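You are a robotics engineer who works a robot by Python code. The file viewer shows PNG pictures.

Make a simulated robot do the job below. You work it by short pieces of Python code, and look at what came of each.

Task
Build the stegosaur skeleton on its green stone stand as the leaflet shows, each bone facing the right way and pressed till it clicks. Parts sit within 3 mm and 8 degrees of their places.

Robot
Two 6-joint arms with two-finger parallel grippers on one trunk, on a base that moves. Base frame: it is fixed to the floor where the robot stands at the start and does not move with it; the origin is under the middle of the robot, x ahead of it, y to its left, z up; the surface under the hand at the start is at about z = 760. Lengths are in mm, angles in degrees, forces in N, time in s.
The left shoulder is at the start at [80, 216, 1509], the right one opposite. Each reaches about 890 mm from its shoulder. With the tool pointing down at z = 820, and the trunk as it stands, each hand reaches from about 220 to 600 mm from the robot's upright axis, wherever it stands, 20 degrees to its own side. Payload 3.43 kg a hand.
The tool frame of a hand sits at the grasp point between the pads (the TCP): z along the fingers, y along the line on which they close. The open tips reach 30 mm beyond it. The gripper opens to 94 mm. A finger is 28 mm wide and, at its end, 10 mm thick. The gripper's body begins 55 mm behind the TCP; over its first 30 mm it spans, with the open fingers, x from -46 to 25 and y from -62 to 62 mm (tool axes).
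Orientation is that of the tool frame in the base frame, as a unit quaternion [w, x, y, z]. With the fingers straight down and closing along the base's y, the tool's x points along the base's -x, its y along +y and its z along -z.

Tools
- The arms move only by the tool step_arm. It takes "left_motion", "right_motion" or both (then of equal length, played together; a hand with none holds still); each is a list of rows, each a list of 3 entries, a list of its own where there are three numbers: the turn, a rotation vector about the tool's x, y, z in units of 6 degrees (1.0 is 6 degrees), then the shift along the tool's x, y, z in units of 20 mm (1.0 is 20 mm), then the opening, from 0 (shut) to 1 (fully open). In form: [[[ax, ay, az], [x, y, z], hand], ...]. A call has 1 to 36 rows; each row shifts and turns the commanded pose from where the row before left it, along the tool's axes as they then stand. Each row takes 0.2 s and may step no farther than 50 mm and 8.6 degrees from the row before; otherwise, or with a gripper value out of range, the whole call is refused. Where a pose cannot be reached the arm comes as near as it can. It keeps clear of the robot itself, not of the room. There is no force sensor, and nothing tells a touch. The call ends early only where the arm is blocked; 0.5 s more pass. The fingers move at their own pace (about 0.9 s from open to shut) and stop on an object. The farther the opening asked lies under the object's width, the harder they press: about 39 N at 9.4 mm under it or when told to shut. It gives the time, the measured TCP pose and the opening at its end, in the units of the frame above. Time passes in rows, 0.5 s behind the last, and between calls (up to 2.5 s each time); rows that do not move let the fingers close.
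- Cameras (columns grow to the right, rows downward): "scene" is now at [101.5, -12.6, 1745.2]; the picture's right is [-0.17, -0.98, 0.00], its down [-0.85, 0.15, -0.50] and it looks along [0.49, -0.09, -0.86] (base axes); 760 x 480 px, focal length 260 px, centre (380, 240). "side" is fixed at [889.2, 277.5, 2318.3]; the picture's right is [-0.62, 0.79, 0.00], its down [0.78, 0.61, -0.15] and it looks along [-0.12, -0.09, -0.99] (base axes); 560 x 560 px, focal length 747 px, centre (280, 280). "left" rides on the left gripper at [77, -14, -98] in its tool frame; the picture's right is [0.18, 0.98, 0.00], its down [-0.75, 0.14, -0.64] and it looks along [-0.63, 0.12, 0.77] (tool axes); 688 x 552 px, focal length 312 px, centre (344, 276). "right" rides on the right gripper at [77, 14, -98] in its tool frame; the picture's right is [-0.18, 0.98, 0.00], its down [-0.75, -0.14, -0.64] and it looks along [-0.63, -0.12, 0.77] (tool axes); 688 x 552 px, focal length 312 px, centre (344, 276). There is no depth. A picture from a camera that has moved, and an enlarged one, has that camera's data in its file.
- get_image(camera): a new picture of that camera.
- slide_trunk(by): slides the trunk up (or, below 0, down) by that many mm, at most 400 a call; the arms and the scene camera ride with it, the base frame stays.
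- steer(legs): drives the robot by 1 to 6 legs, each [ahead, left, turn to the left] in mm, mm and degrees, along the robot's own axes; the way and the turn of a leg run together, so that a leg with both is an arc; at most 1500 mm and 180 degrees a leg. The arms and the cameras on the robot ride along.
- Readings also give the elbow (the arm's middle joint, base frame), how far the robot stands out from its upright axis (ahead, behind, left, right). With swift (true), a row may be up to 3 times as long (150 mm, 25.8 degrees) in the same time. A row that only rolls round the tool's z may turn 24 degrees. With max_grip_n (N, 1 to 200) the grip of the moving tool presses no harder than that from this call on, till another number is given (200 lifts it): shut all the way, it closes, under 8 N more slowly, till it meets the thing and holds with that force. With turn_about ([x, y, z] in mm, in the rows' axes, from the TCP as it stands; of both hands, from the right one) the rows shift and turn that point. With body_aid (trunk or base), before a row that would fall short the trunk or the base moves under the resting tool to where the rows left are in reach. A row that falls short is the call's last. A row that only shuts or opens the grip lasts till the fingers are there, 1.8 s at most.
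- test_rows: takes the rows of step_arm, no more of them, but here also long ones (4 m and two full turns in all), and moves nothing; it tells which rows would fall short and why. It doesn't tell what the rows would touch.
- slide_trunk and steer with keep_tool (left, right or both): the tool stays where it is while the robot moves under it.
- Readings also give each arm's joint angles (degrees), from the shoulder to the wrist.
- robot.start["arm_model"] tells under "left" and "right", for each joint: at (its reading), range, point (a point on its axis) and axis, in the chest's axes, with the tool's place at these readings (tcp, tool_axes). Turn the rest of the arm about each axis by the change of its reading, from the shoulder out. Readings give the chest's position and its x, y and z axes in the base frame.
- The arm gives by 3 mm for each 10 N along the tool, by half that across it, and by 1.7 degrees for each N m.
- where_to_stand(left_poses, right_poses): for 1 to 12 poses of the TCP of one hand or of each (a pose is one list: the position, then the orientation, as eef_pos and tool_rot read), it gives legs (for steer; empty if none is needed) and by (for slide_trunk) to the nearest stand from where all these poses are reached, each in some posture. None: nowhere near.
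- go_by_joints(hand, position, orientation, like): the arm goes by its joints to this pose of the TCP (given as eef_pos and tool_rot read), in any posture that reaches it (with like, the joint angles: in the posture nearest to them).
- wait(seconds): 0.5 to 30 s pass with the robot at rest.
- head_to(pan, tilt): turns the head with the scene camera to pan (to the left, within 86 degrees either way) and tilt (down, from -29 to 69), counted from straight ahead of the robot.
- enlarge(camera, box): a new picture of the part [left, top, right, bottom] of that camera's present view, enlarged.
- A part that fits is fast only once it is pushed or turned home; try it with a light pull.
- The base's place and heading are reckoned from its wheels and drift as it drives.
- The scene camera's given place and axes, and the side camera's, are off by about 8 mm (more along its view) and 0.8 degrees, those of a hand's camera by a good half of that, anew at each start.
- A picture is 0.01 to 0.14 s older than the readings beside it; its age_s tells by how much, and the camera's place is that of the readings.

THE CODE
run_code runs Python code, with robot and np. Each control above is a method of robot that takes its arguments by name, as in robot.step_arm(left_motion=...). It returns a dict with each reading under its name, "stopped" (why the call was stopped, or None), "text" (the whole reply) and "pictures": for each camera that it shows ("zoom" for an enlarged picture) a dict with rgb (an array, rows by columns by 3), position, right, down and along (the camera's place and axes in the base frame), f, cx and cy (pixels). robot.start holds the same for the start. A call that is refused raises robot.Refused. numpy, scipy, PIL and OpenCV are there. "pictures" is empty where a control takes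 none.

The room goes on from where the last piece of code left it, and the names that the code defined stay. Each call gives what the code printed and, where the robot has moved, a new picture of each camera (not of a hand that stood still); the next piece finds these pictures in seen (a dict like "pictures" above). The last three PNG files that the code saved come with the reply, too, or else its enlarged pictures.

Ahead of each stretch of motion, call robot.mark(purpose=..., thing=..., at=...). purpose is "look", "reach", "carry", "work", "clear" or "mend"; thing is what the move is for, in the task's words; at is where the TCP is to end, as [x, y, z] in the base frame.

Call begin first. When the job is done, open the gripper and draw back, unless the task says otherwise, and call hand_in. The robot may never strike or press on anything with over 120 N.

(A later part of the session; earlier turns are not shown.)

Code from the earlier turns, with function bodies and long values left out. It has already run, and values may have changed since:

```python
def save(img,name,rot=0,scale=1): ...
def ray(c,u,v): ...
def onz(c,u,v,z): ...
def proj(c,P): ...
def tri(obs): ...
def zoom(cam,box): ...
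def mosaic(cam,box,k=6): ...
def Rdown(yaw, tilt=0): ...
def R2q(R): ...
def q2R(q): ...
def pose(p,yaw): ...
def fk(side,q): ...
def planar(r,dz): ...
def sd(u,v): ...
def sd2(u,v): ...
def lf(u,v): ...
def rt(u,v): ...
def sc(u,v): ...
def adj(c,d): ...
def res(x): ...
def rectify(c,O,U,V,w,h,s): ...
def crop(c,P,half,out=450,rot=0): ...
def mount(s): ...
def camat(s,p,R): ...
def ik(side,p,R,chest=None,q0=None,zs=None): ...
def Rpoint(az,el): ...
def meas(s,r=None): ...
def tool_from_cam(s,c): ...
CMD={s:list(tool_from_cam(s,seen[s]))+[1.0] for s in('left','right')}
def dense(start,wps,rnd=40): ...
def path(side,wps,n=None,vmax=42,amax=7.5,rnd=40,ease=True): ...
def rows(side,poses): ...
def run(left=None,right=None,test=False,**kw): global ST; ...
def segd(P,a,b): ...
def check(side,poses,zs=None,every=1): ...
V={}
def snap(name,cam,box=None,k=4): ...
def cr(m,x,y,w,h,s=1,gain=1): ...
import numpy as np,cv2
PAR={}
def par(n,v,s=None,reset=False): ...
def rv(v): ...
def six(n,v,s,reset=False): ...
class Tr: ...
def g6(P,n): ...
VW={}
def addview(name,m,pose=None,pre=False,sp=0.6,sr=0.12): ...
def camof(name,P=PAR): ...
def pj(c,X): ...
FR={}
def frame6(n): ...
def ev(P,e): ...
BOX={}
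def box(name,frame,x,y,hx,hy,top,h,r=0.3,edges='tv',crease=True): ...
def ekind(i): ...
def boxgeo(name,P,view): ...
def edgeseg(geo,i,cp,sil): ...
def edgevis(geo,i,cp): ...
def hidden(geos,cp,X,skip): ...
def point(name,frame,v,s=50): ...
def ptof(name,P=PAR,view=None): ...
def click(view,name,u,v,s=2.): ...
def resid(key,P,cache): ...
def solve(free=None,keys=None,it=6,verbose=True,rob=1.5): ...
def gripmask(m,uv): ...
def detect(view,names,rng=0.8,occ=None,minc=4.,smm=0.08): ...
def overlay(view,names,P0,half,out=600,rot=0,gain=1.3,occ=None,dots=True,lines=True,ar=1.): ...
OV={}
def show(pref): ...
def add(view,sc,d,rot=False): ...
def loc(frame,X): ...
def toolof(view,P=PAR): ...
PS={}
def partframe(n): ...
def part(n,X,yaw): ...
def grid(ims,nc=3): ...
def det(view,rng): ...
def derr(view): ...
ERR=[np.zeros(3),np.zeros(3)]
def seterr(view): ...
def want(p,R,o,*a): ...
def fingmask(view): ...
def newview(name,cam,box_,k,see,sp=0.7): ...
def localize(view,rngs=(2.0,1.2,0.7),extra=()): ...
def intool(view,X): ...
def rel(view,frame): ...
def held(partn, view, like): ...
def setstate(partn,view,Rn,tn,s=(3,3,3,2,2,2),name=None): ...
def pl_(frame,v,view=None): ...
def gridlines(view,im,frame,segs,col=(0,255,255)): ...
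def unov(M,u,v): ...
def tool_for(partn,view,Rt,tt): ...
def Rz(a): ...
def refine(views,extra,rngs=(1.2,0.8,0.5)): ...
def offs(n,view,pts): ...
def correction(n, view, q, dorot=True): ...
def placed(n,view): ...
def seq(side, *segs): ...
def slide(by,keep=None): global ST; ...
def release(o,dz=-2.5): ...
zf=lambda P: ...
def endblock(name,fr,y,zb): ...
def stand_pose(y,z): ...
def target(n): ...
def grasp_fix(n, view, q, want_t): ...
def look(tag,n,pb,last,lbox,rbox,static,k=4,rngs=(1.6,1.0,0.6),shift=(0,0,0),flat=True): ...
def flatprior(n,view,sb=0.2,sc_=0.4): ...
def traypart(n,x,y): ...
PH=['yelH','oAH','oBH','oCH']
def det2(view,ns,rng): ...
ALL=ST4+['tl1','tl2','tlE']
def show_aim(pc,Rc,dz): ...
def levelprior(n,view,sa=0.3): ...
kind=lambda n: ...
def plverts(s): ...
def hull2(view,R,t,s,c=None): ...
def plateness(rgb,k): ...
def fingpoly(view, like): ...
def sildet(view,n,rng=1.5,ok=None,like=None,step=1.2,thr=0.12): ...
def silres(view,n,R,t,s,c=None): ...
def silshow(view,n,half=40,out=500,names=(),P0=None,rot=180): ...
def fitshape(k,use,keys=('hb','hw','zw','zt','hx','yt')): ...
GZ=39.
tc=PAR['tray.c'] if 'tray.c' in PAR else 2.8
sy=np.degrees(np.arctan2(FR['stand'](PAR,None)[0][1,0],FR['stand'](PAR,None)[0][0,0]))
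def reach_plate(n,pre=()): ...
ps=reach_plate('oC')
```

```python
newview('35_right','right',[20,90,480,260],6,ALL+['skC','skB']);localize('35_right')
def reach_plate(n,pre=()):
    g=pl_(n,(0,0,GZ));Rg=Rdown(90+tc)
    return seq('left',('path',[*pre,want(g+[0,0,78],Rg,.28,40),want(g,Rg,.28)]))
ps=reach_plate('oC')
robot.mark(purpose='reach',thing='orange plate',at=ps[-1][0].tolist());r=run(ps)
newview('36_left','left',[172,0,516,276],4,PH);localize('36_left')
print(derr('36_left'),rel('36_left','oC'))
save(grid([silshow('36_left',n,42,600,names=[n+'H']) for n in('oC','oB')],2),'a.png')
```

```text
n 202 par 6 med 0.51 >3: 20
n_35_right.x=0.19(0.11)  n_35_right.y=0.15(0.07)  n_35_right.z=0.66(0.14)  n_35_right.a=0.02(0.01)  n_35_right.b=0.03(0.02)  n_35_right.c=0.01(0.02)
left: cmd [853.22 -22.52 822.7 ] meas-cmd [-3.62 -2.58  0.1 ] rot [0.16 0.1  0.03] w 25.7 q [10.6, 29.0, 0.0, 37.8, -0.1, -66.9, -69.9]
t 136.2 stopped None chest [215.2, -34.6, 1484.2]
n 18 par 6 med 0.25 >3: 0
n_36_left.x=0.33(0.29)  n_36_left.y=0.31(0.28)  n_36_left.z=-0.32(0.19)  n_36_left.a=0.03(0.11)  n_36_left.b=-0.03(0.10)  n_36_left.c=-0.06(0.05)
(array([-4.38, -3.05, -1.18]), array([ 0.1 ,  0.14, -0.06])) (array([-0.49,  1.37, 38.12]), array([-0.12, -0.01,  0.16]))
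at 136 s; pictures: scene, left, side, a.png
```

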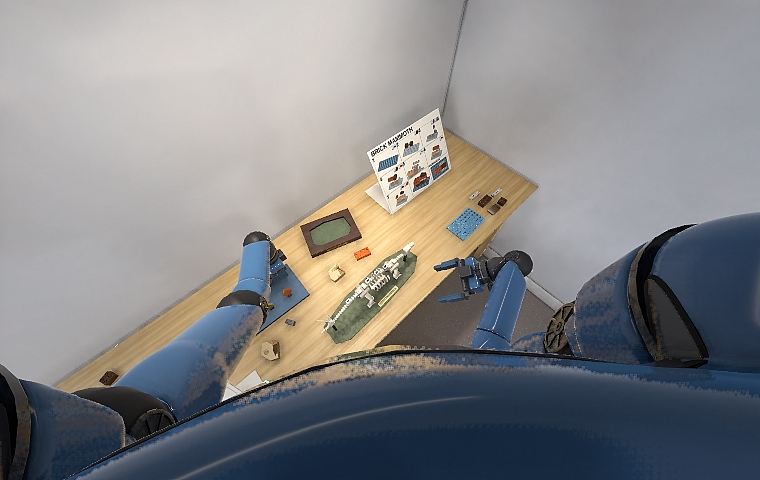

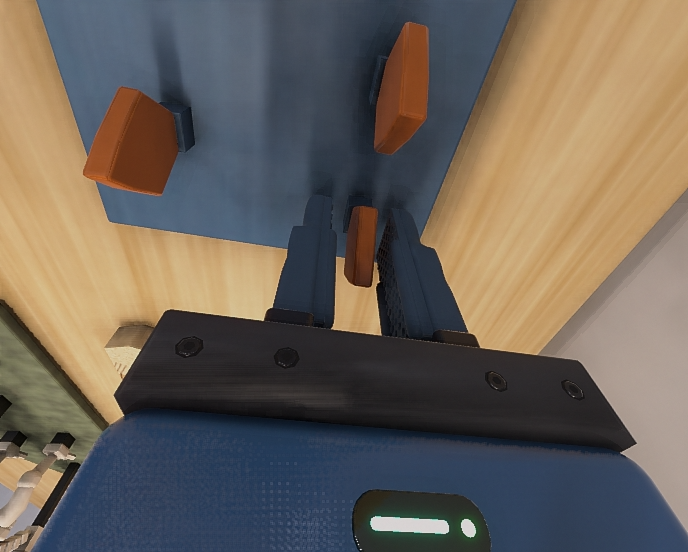

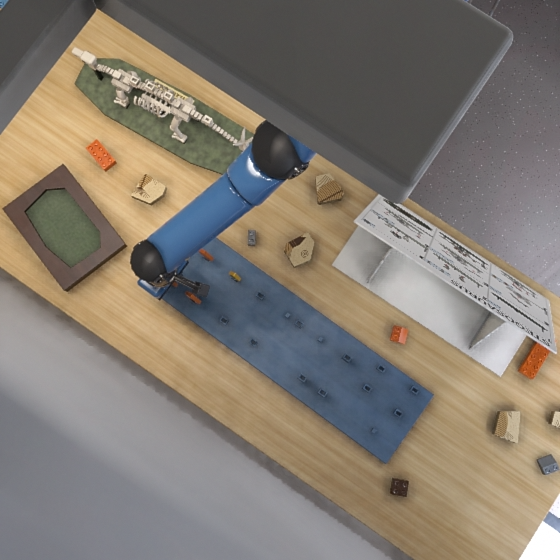

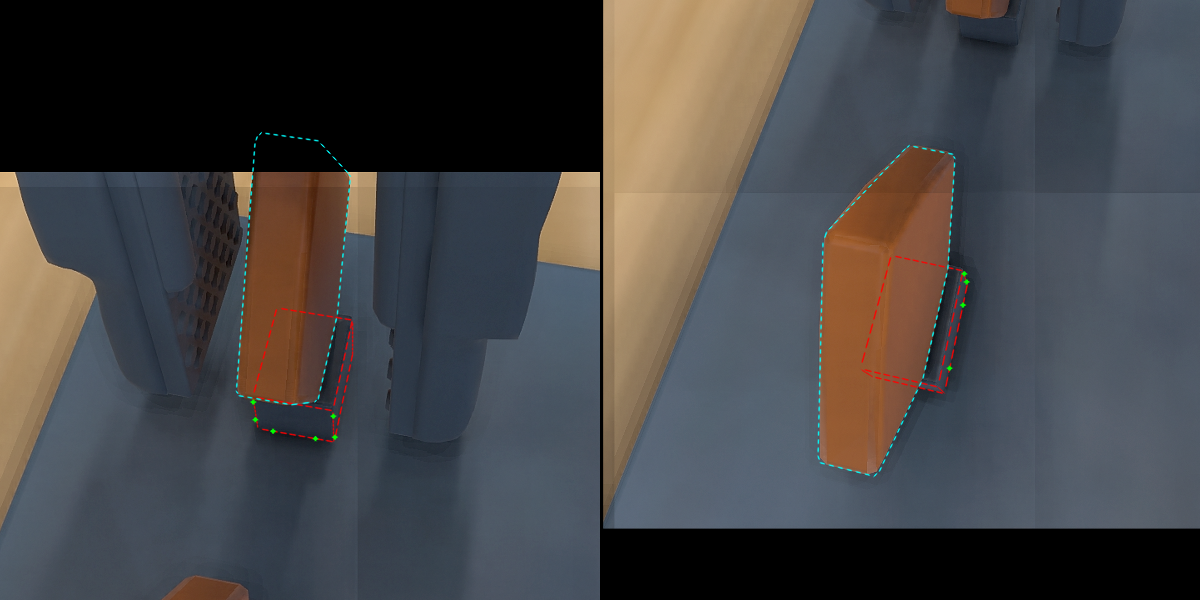

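```python
def pick_carry(n,view,via=(),up=46,label='orange plate'):
    d=grasp_fix(n,view,(0,0,0),(0,-0.1,GZ));d[2]=0;print('fix',d)
    Rv,pv=toolof(view);p,R,o=CMD['left'];p1=p+Rv@d
    robot.mark(purpose='reach',thing=label,at=p1.tolist())
    r=run([(p1,R,0.2),(p1,R,0.)])
    w=r['left_gripper_width'];assert 4<w<9,w
    Rf,t=FR[n](PAR,view);Rt,tt=target(n);Rn=Rt@Rf.T@Rv;pn=tt-Rn@Rv.T@(t-pv-Rv@d)
    ps=seq('left',[(p1+[0,0,z],R,0.) for z in(1,5,13)],('path',[(p1+[0,0,60],R,0.,40),*via,want(pn+[0,0,up],Rn,0.,26),want(pn+[0,0,12.5],Rn,0.)]))
    c=check('left',ps,zs=1486);print('min clear',c[:,-1].min(),'q6',c[:,6].min(),'err',c[:,-2].max());assert c[:,-1].min()>30
    robot.mark(purpose='carry',thing=label,at=ps[-1][0].tolist());r=run(ps)
    return d
dfix=pick_carry('oC','36_left')
```

```text
fix [-0.49  1.47  0.  ]
left: cmd [854.72 -22.95 822.7 ] meas-cmd [-2.92 -2.65 -1.4 ] rot [0.16 0.1  0.03] w 11.2 q [10.6, 29.9, 0.0, 36.3, -0.1, -66.2, -69.9]
t 136.9 stopped None chest [215.5, -34.9, 1484.2]
Traceback (most recent call last):
  File "code98", line 12, in <module>
    dfix=pick_carry('oC','36_left')
  File "code98", line 6, in pick_carry
    w=r['left_gripper_width'];assert 4<w<9,w
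                                     ^^^^^
AssertionError: 11.2
at 137 s; pictures: scene, left, side
```

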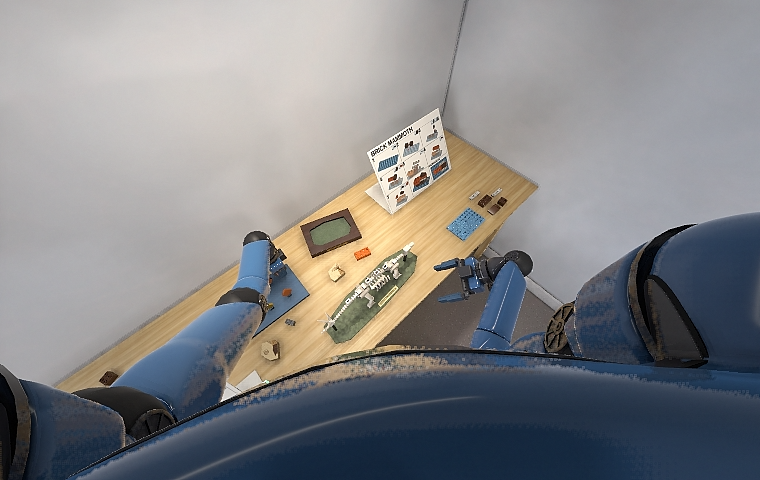

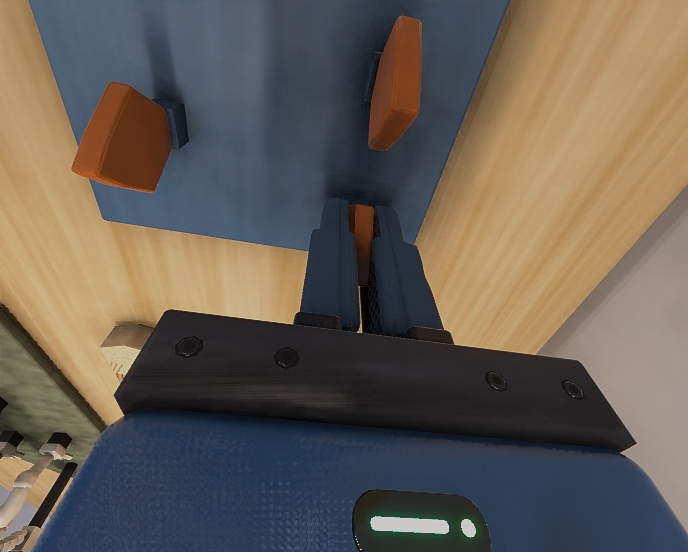

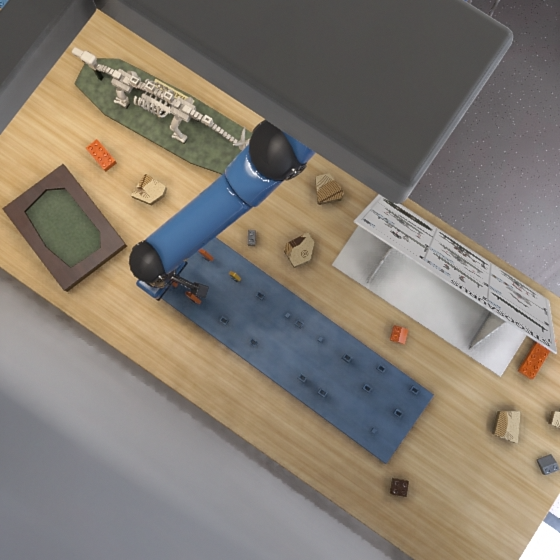

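```python
r=robot.get_image(camera='left');print(r['text'][:600]);print(r.get('left_gripper_width'))
if r.get('left_gripper_width') is not None: ST=dict(r)
newview('37_left','left',[60,0,460,320],4,PH);localize('37_left')
print(derr('37_left'),rel('37_left','oC'))
save(grid([silshow('37_left',n,42,600,names=[n+'H']) for n in('oC','oA')],2),'a.png')
```

```text
taken
None
n 16 par 6 med 0.3 >3: 0
n_37_left.x=0.27(0.28)  n_37_left.y=0.12(0.28)  n_37_left.z=0.08(0.19)  n_37_left.a=0.03(0.11)  n_37_left.b=0.03(0.10)  n_37_left.c=-0.06(0.05)
(array([-3.49, -3.36, -1.47]), array([ 0.07, -0.03, -0.01])) (array([ 0.38, -1.09, 37.82]), array([-0.08,  0.15,  0.11]))
at 137 s; pictures: a.png
```

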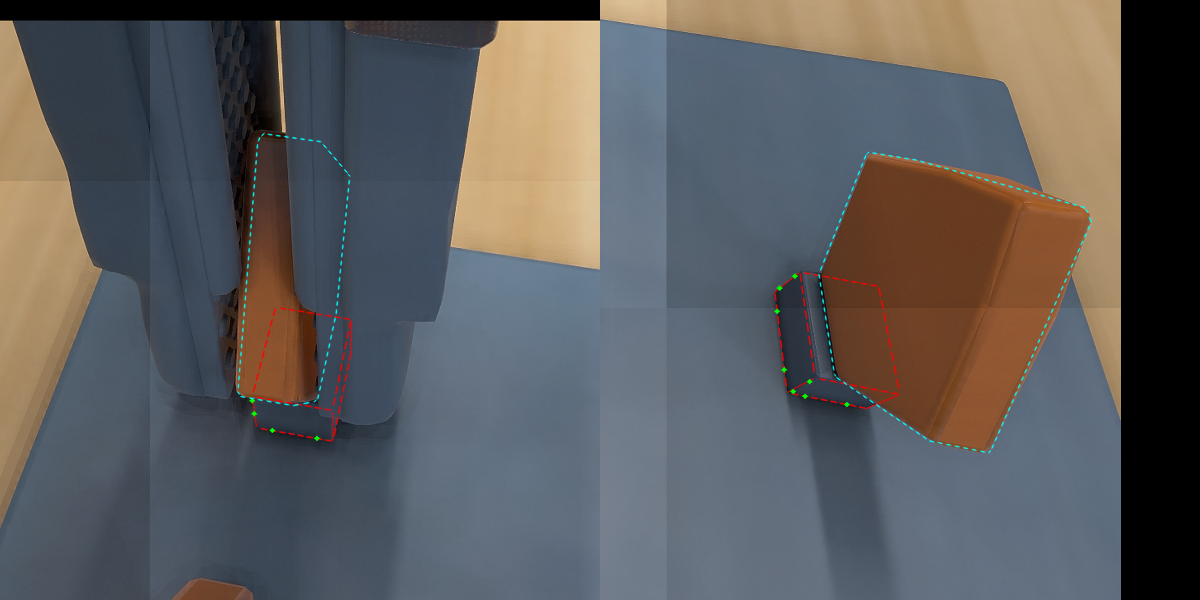

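```python
snap('37z','left',[300,180,430,340],6)
m=V['37z'];save(np.clip(m['rgb'].astype(float)*1.5,0,255).astype(np.uint8),'a.png',rot=180)
save(grid([overlay('37_left',[],pl_('oA',(0,0,25)),40,out=800,rot=180,gain=1.7),overlay('37_left',[],pl_('oB',(0,0,25)),40,out=800,rot=180,gain=1.7)],2),'b.png')
save(grid([overlay('36_left',[],pl_('oC',(0,0,15)),30,out=800,rot=180,gain=1.7),overlay('2_left',[],pl_('oC',(0,0,25)),30,out=800,rot=180,gain=1.3)],2),'c.png')
```

```text
at 137 s; pictures: a.png, b.png, c.png
```

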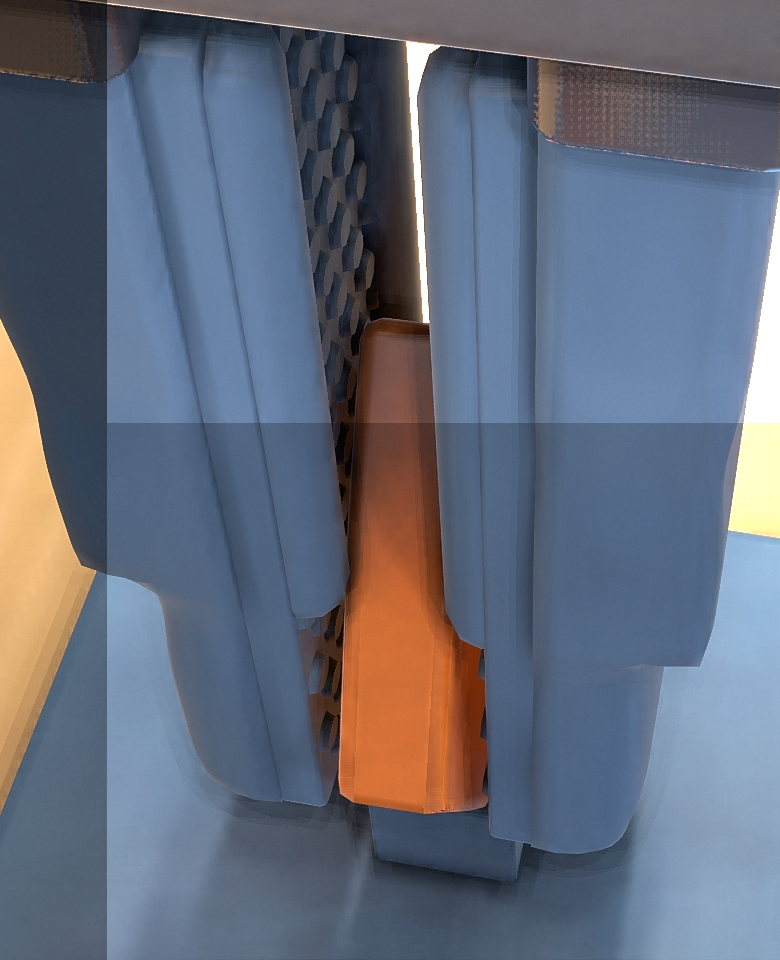

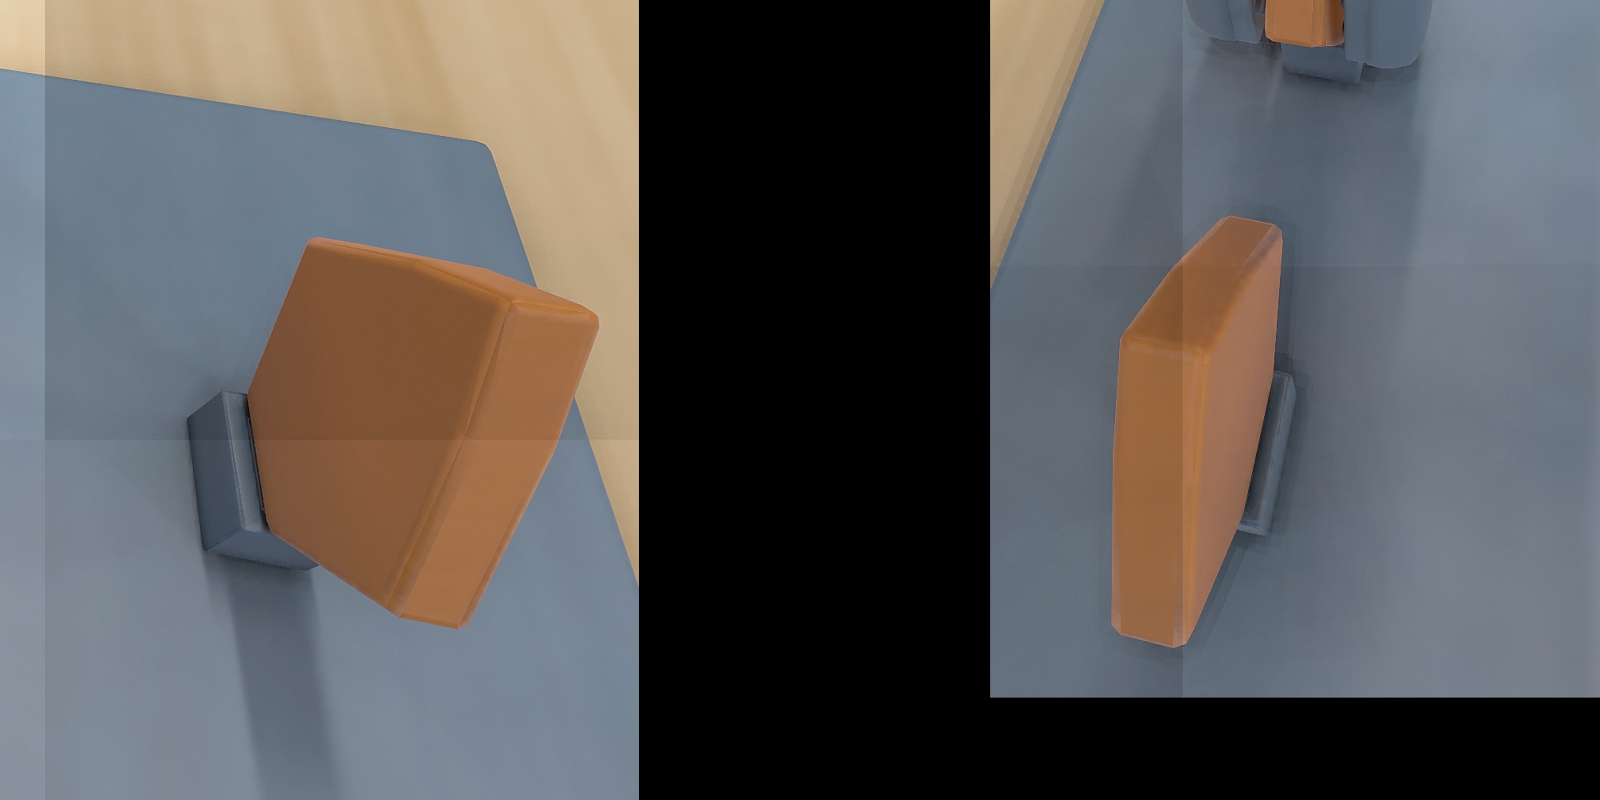

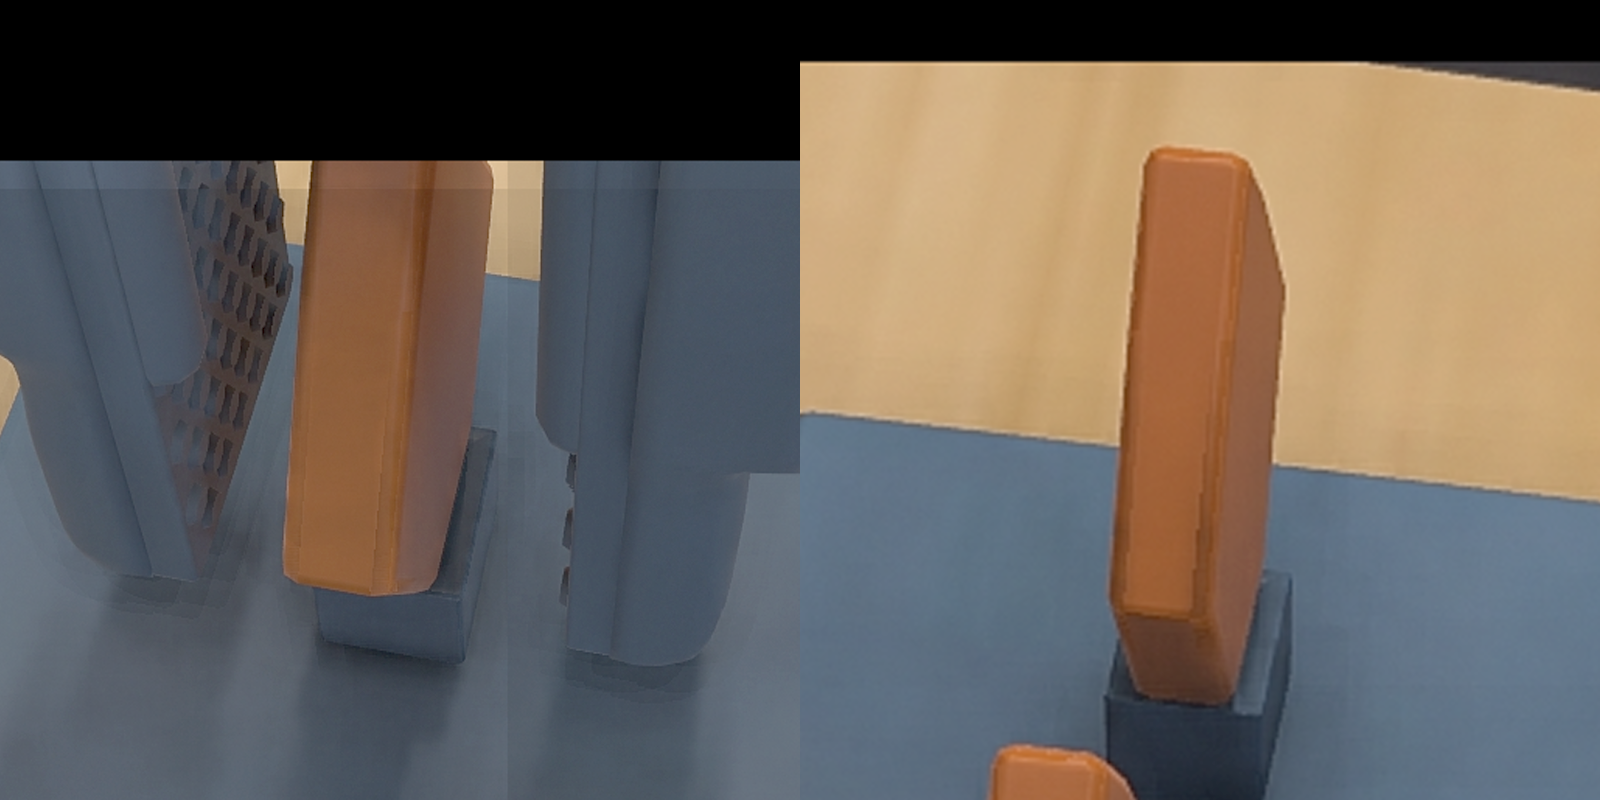

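```python
def drawtool(im,view,like,pts,col=(255,255,0)):
    Rt,pt=toolof(like);A=np.array(OV[view]);q=pj(camof(view),np.array(pts,float)@Rt.T+pt);q=np.c_[q,np.ones(len(q))]@A.T
    for u in q: cv2.circle(im,tuple(map(int,u*16)),40,col,-1,cv2.LINE_AA,4)
    return im
ims=[]
for v in('36_left','37_left'):
    w=V[v]['state']['left_gripper_width']
    im=overlay(v,['oCH'],pl_('oC',(0,0,12)),30,out=800,rot=180,gain=1.7,dots=False).copy()
    drawtool(im,v,v,[(14,sg*w/2,z) for sg in(-1,1) for z in(30,20,10,0,-10)])
    drawtool(im,v,v,[(14,sg*w/2,40) for sg in(-1,1)],(255,0,255))
    drawtool(im,v,v,[(-14,sg*w/2,30) for sg in(-1,1)],(0,255,0))
    ims.append(im)
save(grid(ims,2),'a.png')
snap('37r','right',[290,160,380,230],6);save(V['37r']['rgb'],'b.png',rot=180,scale=2)
```

```text
at 137 s; pictures: a.png, b.png
```

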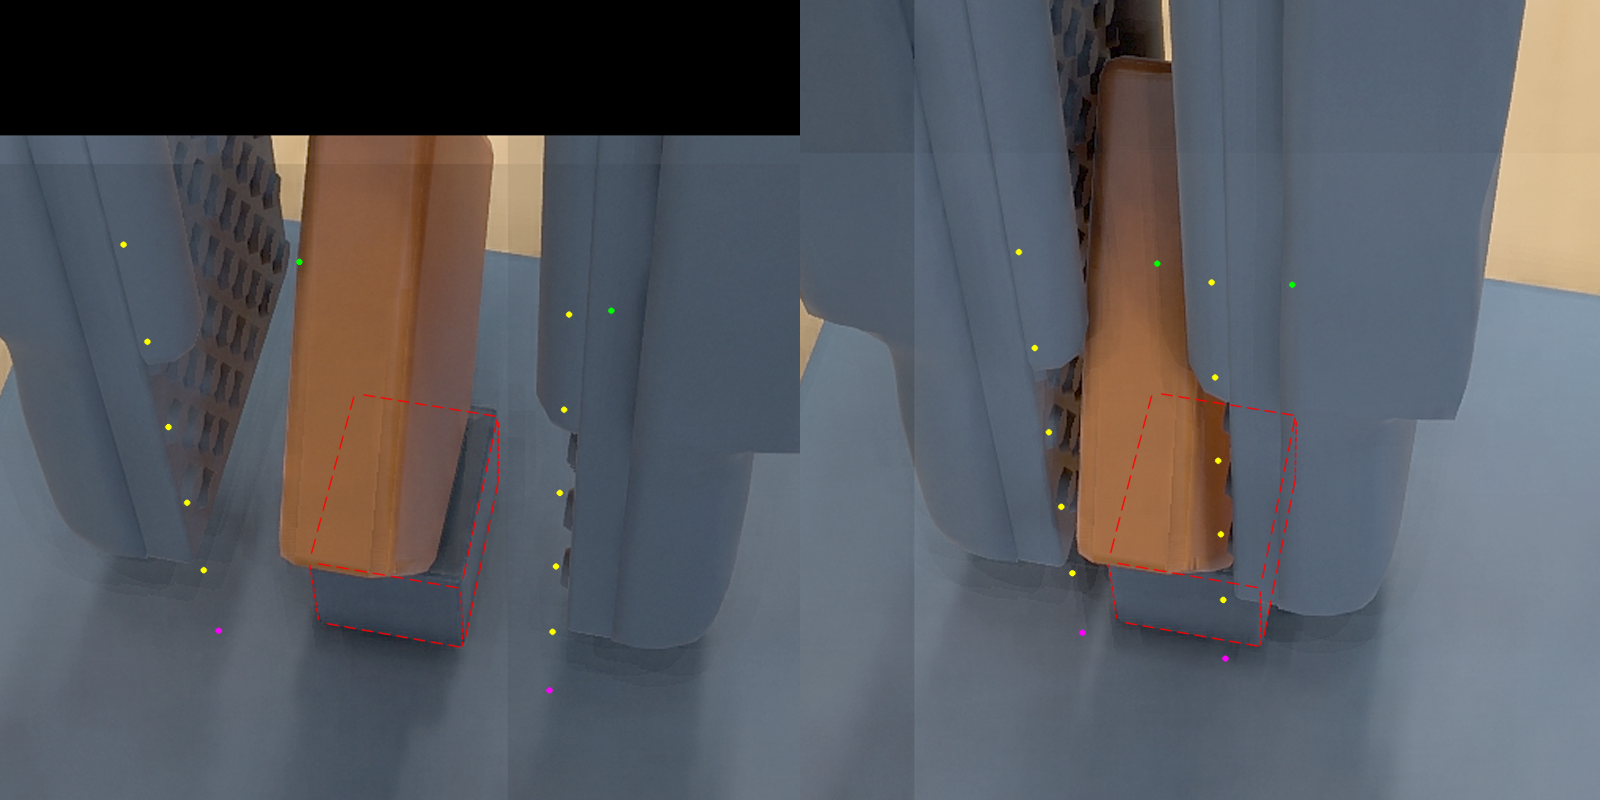

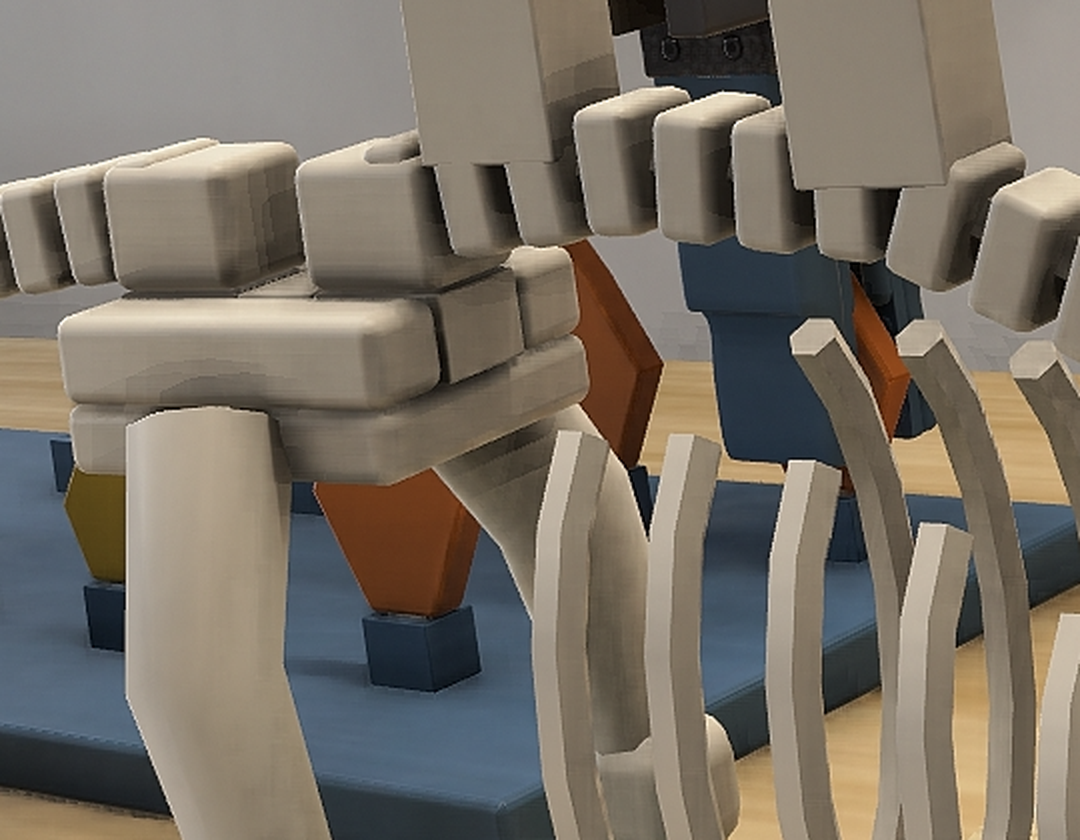

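```python
for v in V:
    if v.endswith('_left') and v in VW and V[v]['cmd']['left'][2]<0.05:
        ps_=[n for n in PS if v in PS[n] and PS[n][v].endswith('@'+v)]
        print(v,V[v]['state']['left_gripper_width'],[(n,rel(v,n)[0]) for n in ps_])
for b in BOX:
    if BOX[b]['frame'] in('hind','fore','ribs','back','neck','tail','spk','skull'):
        print(b,BOX[b]['frame'],[round(float(PAR[x]),1) if isinstance(x,str) and x in PAR else x for x in BOX[b]['v']],BOX[b]['r'])
snap('37p','right',[90,220,260,420],6);save(np.clip(V['37p']['rgb']*1.8,0,255).astype(np.uint8),'a.png',rot=180)
```

```text
Traceback (most recent call last):
  File "code102", line 2, in <module>
    if v.endswith('_left') and v in VW and V[v]['cmd']['left'][2]<0.05:
                                           ~~~~^^^^^^^
KeyError: 'cmd'
at 137 s; pictures: none, as the robot has not moved
```

```python
for v in V:
    if v.endswith('_left') and v in VW and 'cmd' in V[v] and V[v]['cmd']['left'][2]<0.05:
        ps_=[n for n in PS if v in PS[n] and PS[n][v].endswith('@'+v)]
        print(v,V[v]['state']['left_gripper_width'],[(n,rel(v,n)[0]) for n in ps_])
for b in BOX:
    if BOX[b]['frame'] in('hind','fore','ribs','back','neck','tail','spk','skull'):
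        print(b,BOX[b]['frame'],[round(float(PAR[x]),1) if isinstance(x,str) and x in PAR else x for x in BOX[b]['v']],BOX[b]['r'])
snap('37p','right',[90,220,260,420],6);save(np.clip(V['37p']['rgb']*1.8,0,255).astype(np.uint8),'a.png',rot=180)
```

```text
5_left 50.3 [('hind', array([ 0.12,  0.  , 20.98]))]
7_left 41.4 [('hind', array([-0.32, -0.11, 15.77]))]
8_left 41.4 [('hind', array([-0.36, -0.19, 15.5 ]))]
9_left 41.4 [('hind', array([-0.47, -0.13, 15.72]))]
10_left 41.4 [('hind', array([-0.49, -0.14, 15.73]))]
12_left 41.3 [('fore', array([-0.55, -0.12, 14.23]))]
13_left 41.3 [('fore', array([-0.63, -0.13, 14.32]))]
15_left 60.1 [('ribs', array([-0.1,  0. , 55.1]))]
16_left 60.1 [('ribs', array([-0.04, -0.04, 54.95]))]
18_left 11.8 [('back', array([ 2.53, -0.14,  6.17]))]
19_left 11.8 [('back', array([ 2.54, -0.18,  6.19]))]
20_left 11.8 [('back', array([ 2.53, -0.17,  6.2 ]))]
21_left 11.8 [('back', array([ 2.54, -0.13,  6.18]))]
23_left 12.7 [('neck', array([-59.49,   0.09,  33.61]))]
24_left 12.7 [('neck', array([-59.54,   0.  ,  34.6 ]))]
26_left 12.7 [('tail', array([42.07, -0.03, 12.65]))]
27_left 12.7 [('tail', array([42.26, -0.1 , 11.97]))]
29_left 28.0 [('spk', array([ 0.04, -5.35, 43.68]))]
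30_left 27.8 [('spk', array([ 0.24, -5.54, 43.12]))]
31_left 27.8 [('spk', array([ 0.82, -6.55, 43.3 ]))]
33_left 21.1 [('skull', array([ 0.69, -0.17, 35.88]))]
34_left 21.1 [('skull', array([ 0.76, -0.05, 35.9 ]))]
37_left 11.2 []
hindSF hind [0, '-hip.d', 6.1, 7.9, 0, 0] 0
hindSR hind [0, 12.9, 6.1, 7.9, 0, 0] 0
hindB hind [0, 0, 16.9, 20.9, 0, 15.8] hip.r
foreSF fore [0, '-hip.d', 6.1, 7.9, 0, 0] 0
foreSR fore [0, 12.9, 6.1, 7.9, 0, 0] 0
foreB fore [0, 0, 16.9, 20.9, 0, 15.8] hip.r
bk1 back [0, 42.0, 6.2, 7.9, 3.0, 18.0] 0.3
bk2 back [0, 0, 6.2, 7.9, 0, 18.0] 0.3
bk3 back [0, -42.0, 6.2, 7.9, -20.1, 18.0] 0.3
nkS neck [0, 0, 6.2, 8.0, 0, 19.7] 0.3
tl1 tail [0, 0, 6.2, 7.9, 0, 15.0] 0.3
tl2 tail [0, 82.0, 6.2, 8.0, -32.0, 21.8] 0.3
hindFtN hind ['-st.hw', 0.1, 8.0, 8.9, <function <lambda>.<locals>.<lambda> at 0x7f3f0efe6020>, 8.9] ft.r
hindFtF hind [29.0, 0.1, 8.0, 8.9, <function <lambda>.<locals>.<lambda> at 0x7f3f0efe5f80>, 8.9] ft.r
foreFtN fore ['-st.fw', 0.1, 8.0, 8.9, <function <lambda>.<locals>.<lambda> at 0x7f3f0efe6200>, 8.9] ft.r
foreFtF fore [25.0, 0.1, 8.0, 8.9, <function <lambda>.<locals>.<lambda> at 0x7f3f0efe62a0>, 8.9] ft.r
hindPgN hind ['-st.hw', 0, 2.8, 4.7, <function <lambda>.<locals>.<lambda> at 0x7f3f0efe5e40>, 7.0] 0.4
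hindPgF hind [29.0, 0, 2.8, 4.7, <function <lambda>.<locals>.<lambda> at 0x7f3f0efe6700>, 7.0] 0.4
forePgN fore ['-st.fw', 0, 2.8, 4.7, <function <lambda>.<locals>.<lambda> at 0x7f3f0efe67a0>, 7.0] 0.4
forePgF fore [25.0, 0, 2.8, 4.7, <function <lambda>.<locals>.<lambda> at 0x7f3f0efe6840>, 7.0] 0.4
rbS ribs [0, -0.0, 5.5, 36.0, 8.4, 8.0] rb.r
rbP ribs [0, 0, 2.8, 4.7, 0.5, 7.0] 0.4
bkR back [0, 58.0, 7.0, 8.5, <function endblock.<locals>.<lambda> at 0x7f3f0ef97880>, 12.9] eb.r
bkRP back [0, 58.0, 2.8, 4.7, <function endblock.<locals>.<lambda> at 0x7f3f0ef974c0>, 7.0] 0.4
bkF back [0, -66.0, 7.0, 8.5, <function endblock.<locals>.<lambda> at 0x7f3f0ef97920>, 12.9] eb.r
bkFP back [0, -66.0, 2.8, 4.7, <function <lambda> at 0x7f3f0ef97ce0>, 7.0] 0.4
nkE neck [0, 66.0, 7.0, 8.5, <function endblock.<locals>.<lambda> at 0x7f3f0efe5300>, 12.9] eb.r
nkEP neck [0, 66.0, 2.8, 4.7, <function endblock.<locals>.<lambda> at 0x7f3f0efe5d00>, 7.0] 0.4
tlE tail [0, -48.0, 7.0, 8.5, <function endblock.<locals>.<lambda> at 0x7f3f0efe6480>, 12.9] eb.r
tlEP tail [0, -48.0, 2.8, 4.7, <function endblock.<locals>.<lambda> at 0x7f3f0efe5760>, 7.0] 0.4
skullP skull [0, 0, 2.8, 4.7, 0.2, 7.0] 0.4
spkP spk [0, 0, 2.8, 4.7, 0.2, 7.0] 0.4
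skC skull [0, -3.8, 11.0, 14.8, 22.1, 17.6] sk.r
skN skull [0, -26.0, 7.0, 13.0, 19.0, 10.0] sn.r
spB spk [0, 0, 7.3, 8.6, 11.1, 11.1] sp.r
skB skull [0, 0, 5.4, 8.4, 6, 6] sb.r
at 137 s; pictures: a.png
```

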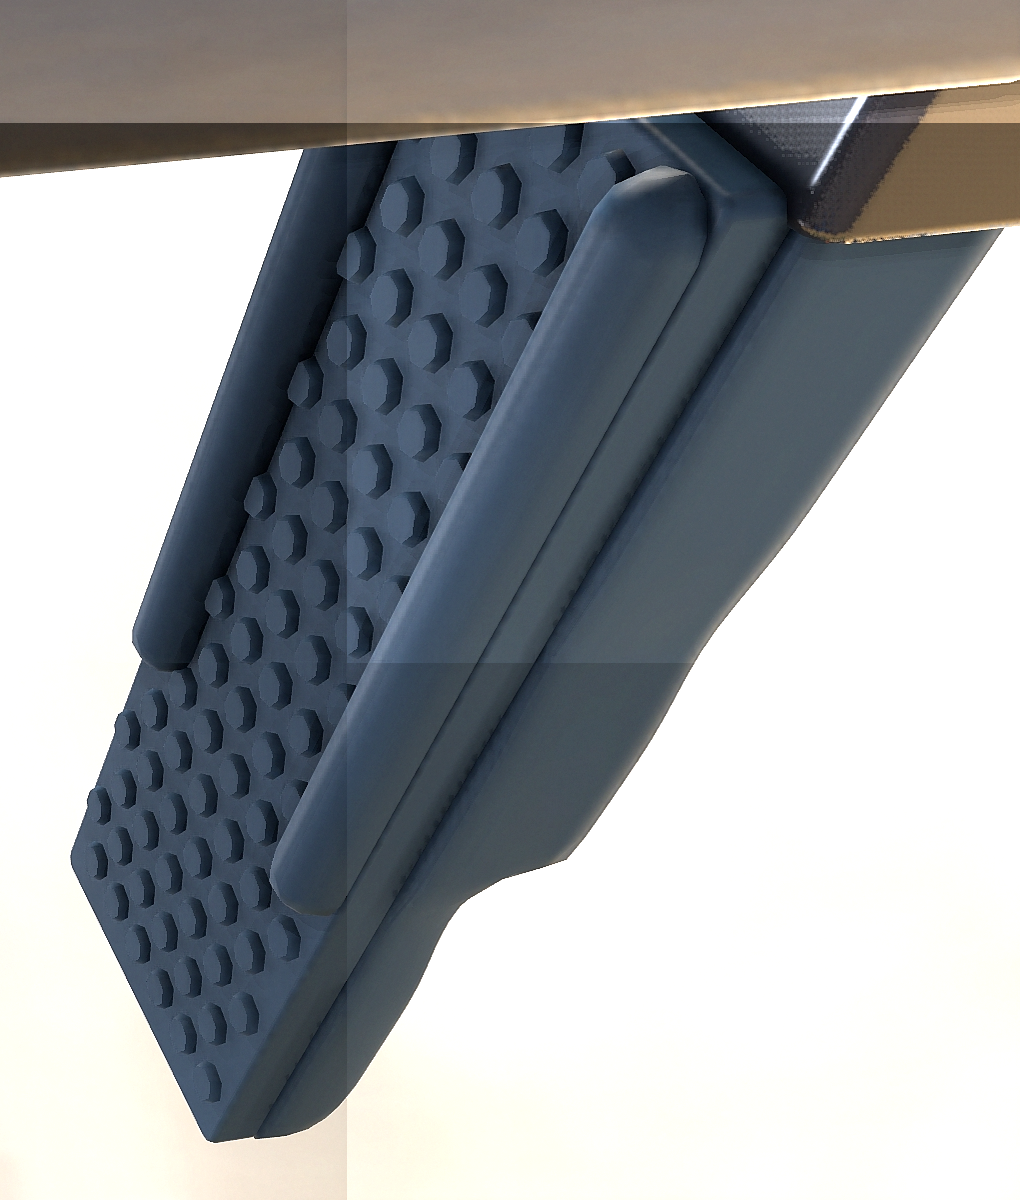

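```python
p,R,o=CMD['left'];Rv,pv=toolof('37_left');p1=p+Rv@np.array([0,-0.6,0])+[0,0,7]
robot.mark(purpose='mend',thing='orange plate (grip it on the flat pads)',at=p1.tolist())
r=run([(p,R,0.17),(p1,R,0.17),(p1,R,0.)])
newview('38_left','left',[60,0,460,320],4,PH);localize('38_left')
print(derr('38_left'),rel('38_left','oC'))
save(grid([silshow('38_left',n,42,600,names=[n+'H']) for n in('oC','oA')],2),'a.png')
```

```text
left: cmd [854.12 -22.98 829.7 ] meas-cmd [-1.92 -2.32  1.7 ] rot [0.16 0.1  0.03] w 7.3 q [10.6, 28.4, 0.0, 40.4, -0.1, -68.8, -70.0]
t 138.1 stopped None chest [215.3, -34.9, 1484.2]
n 18 par 6 med 0.22 >3: 0
n_38_left.x=-0.20(0.29)  n_38_left.y=0.29(0.29)  n_38_left.z=-0.11(0.18)  n_38_left.a=0.04(0.10)  n_38_left.b=0.05(0.10)  n_38_left.c=-0.03(0.05)
(array([-3.46, -2.86, -1.04]), array([ 0.08,  0.15, -0.08])) (array([-0.14, -0.42, 45.26]), array([-0.1 , -0.03,  0.18]))
at 138 s; pictures: scene, left, side, a.png
```

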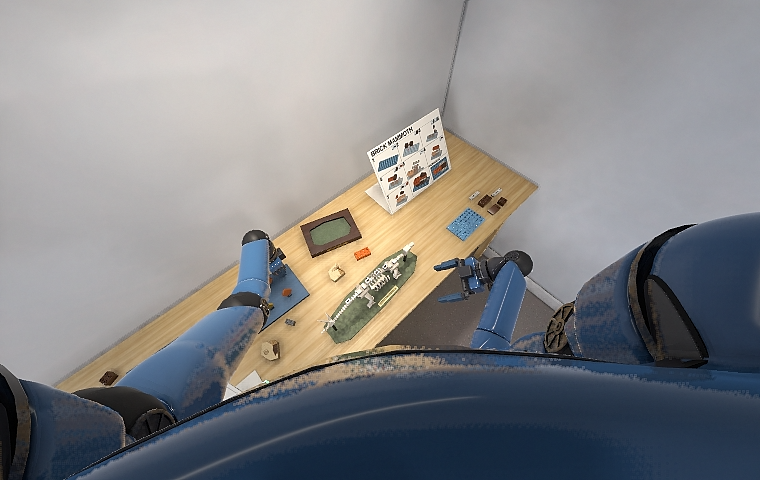

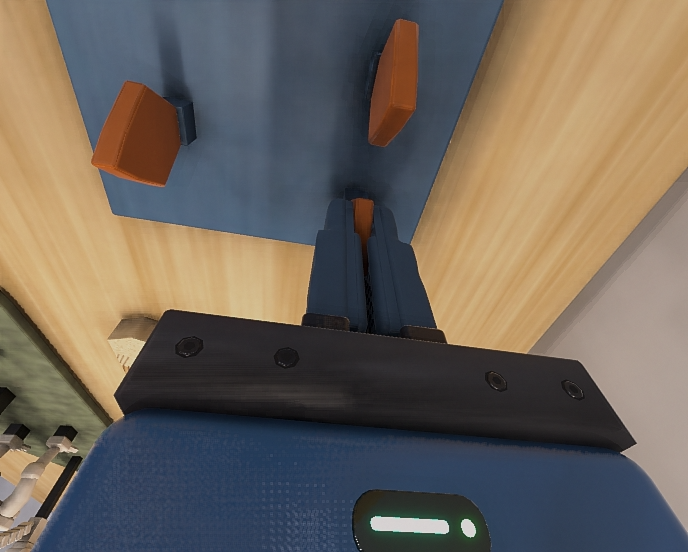

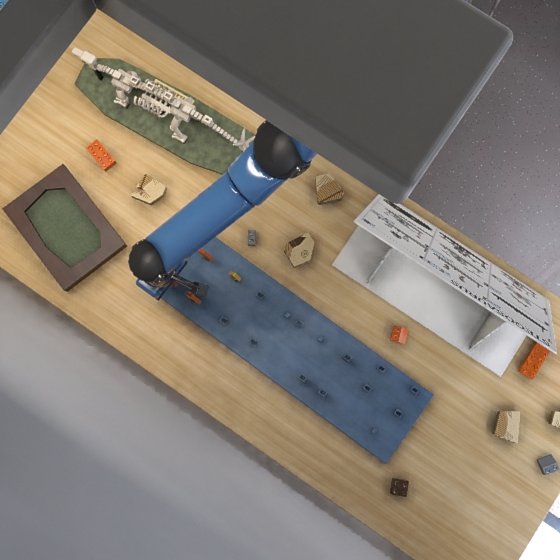

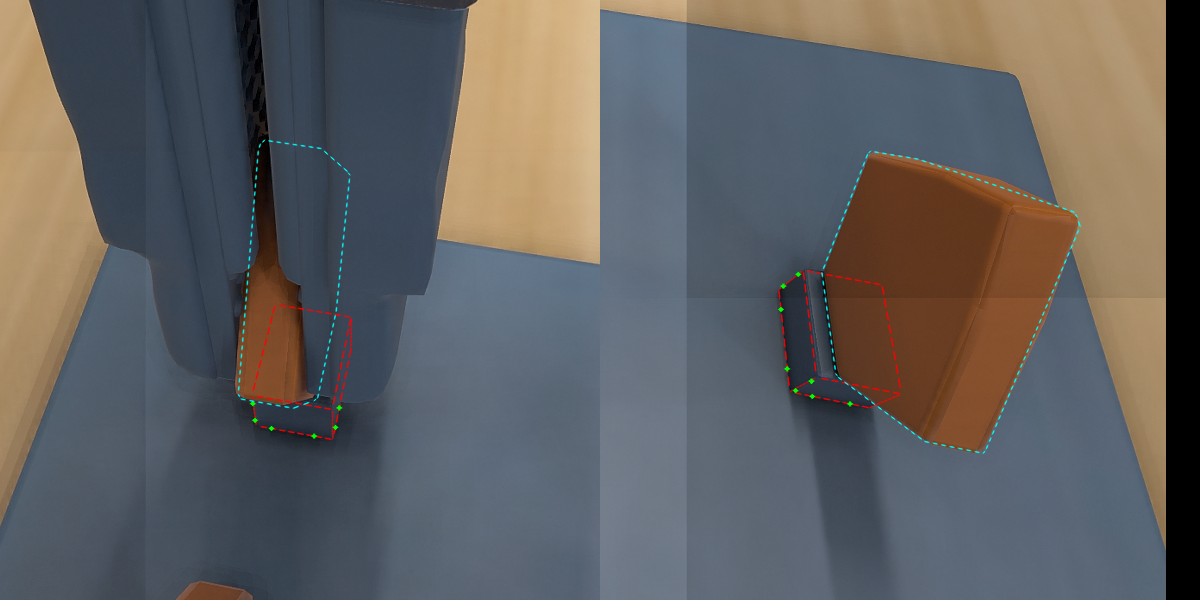

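```python
def carry(n,view,d=np.zeros(3),via=(),up=46,label='orange plate'):
    Rv,pv=toolof(view);p1,R,_=CMD['left']
    Rf,t=FR[n](PAR,view);Rt,tt=target(n);Rn=Rt@Rf.T@Rv;q=Rv.T@(t-pv)-d;q[1]=-0.1;pn=tt-Rn@q
    ps=seq('left',[(p1+[0,0,z],R,0.) for z in(1,5,13)],('path',[(p1+[0,0,60],R,0.,40),*via,want(pn+[0,0,up],Rn,0.,26),want(pn+[0,0,12.5],Rn,0.)]))
    c=check('left',ps,zs=1486);print('min clear',c[:,-1].min(),'q6',c[:,6].min(),'err',c[:,-2].max());assert c[:,-1].min()>30
    robot.mark(purpose='carry',thing=label,at=ps[-1][0].tolist());r=run(ps)
    return q
q=carry('oC','38_left')
def plook(tag,n,q=None,last=None,lbox=[230,0,490,300],rbox=[180,150,460,300],static=None):
    l,rr=tag+'_left',tag+'_right';static=static or ALL
    newview(l,'left',lbox,6,static);newview(rr,'right',rbox,6,static)
    for v in(l,rr): localize(v)
    if last: held(n,l,last)
    else:
        R,p=toolof(l);setstate(n,l,R@Rdown(90).T,p+R@q)
    PS[n][rr]=PS[n][l];print('tool-cmd',derr(l))
plook('39','oC',q)
save(grid([silshow(v,'oC',30,800,names=['oCP','bk3'],P0=pl_('oC',(0,0,0),v)) for v in('39_left','39_right')],2),'a.png')
```

```text
min clear 142.60482801723663 q6 -102.25900455829354 err 2.3483183277219005e-12
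left: cmd [ 588.18 -323.08  956.53] meas-cmd [-1.48 -3.42 -0.33] rot [-0.05  0.31  0.04] w 7.3 q [-37.8, 21.7, 0.0, 74.9, 0.2, -96.7, -16.1]
t 141.9 stopped None chest [216.5, -34.7, 1485.3]
n 52 par 6 med 0.48 >3: 0
n_39_left.x=0.36(0.08)  n_39_left.y=0.24(0.07)  n_39_left.z=0.40(0.18)  n_39_left.a=0.03(0.02)  n_39_left.b=-0.04(0.02)  n_39_left.c=-0.17(0.03)
n 128 par 6 med 0.46 >3: 6
n_39_right.x=-0.47(0.22)  n_39_right.y=0.66(0.09)  n_39_right.z=-0.52(0.31)  n_39_right.a=0.08(0.02)  n_39_right.b=0.02(0.05)  n_39_right.c=-0.02(0.03)
tool-cmd (array([-2.54, -3.48, -0.34]), array([-0.1 ,  0.28,  0.12]))
at 142 s; pictures: scene, left, side, a.png
```

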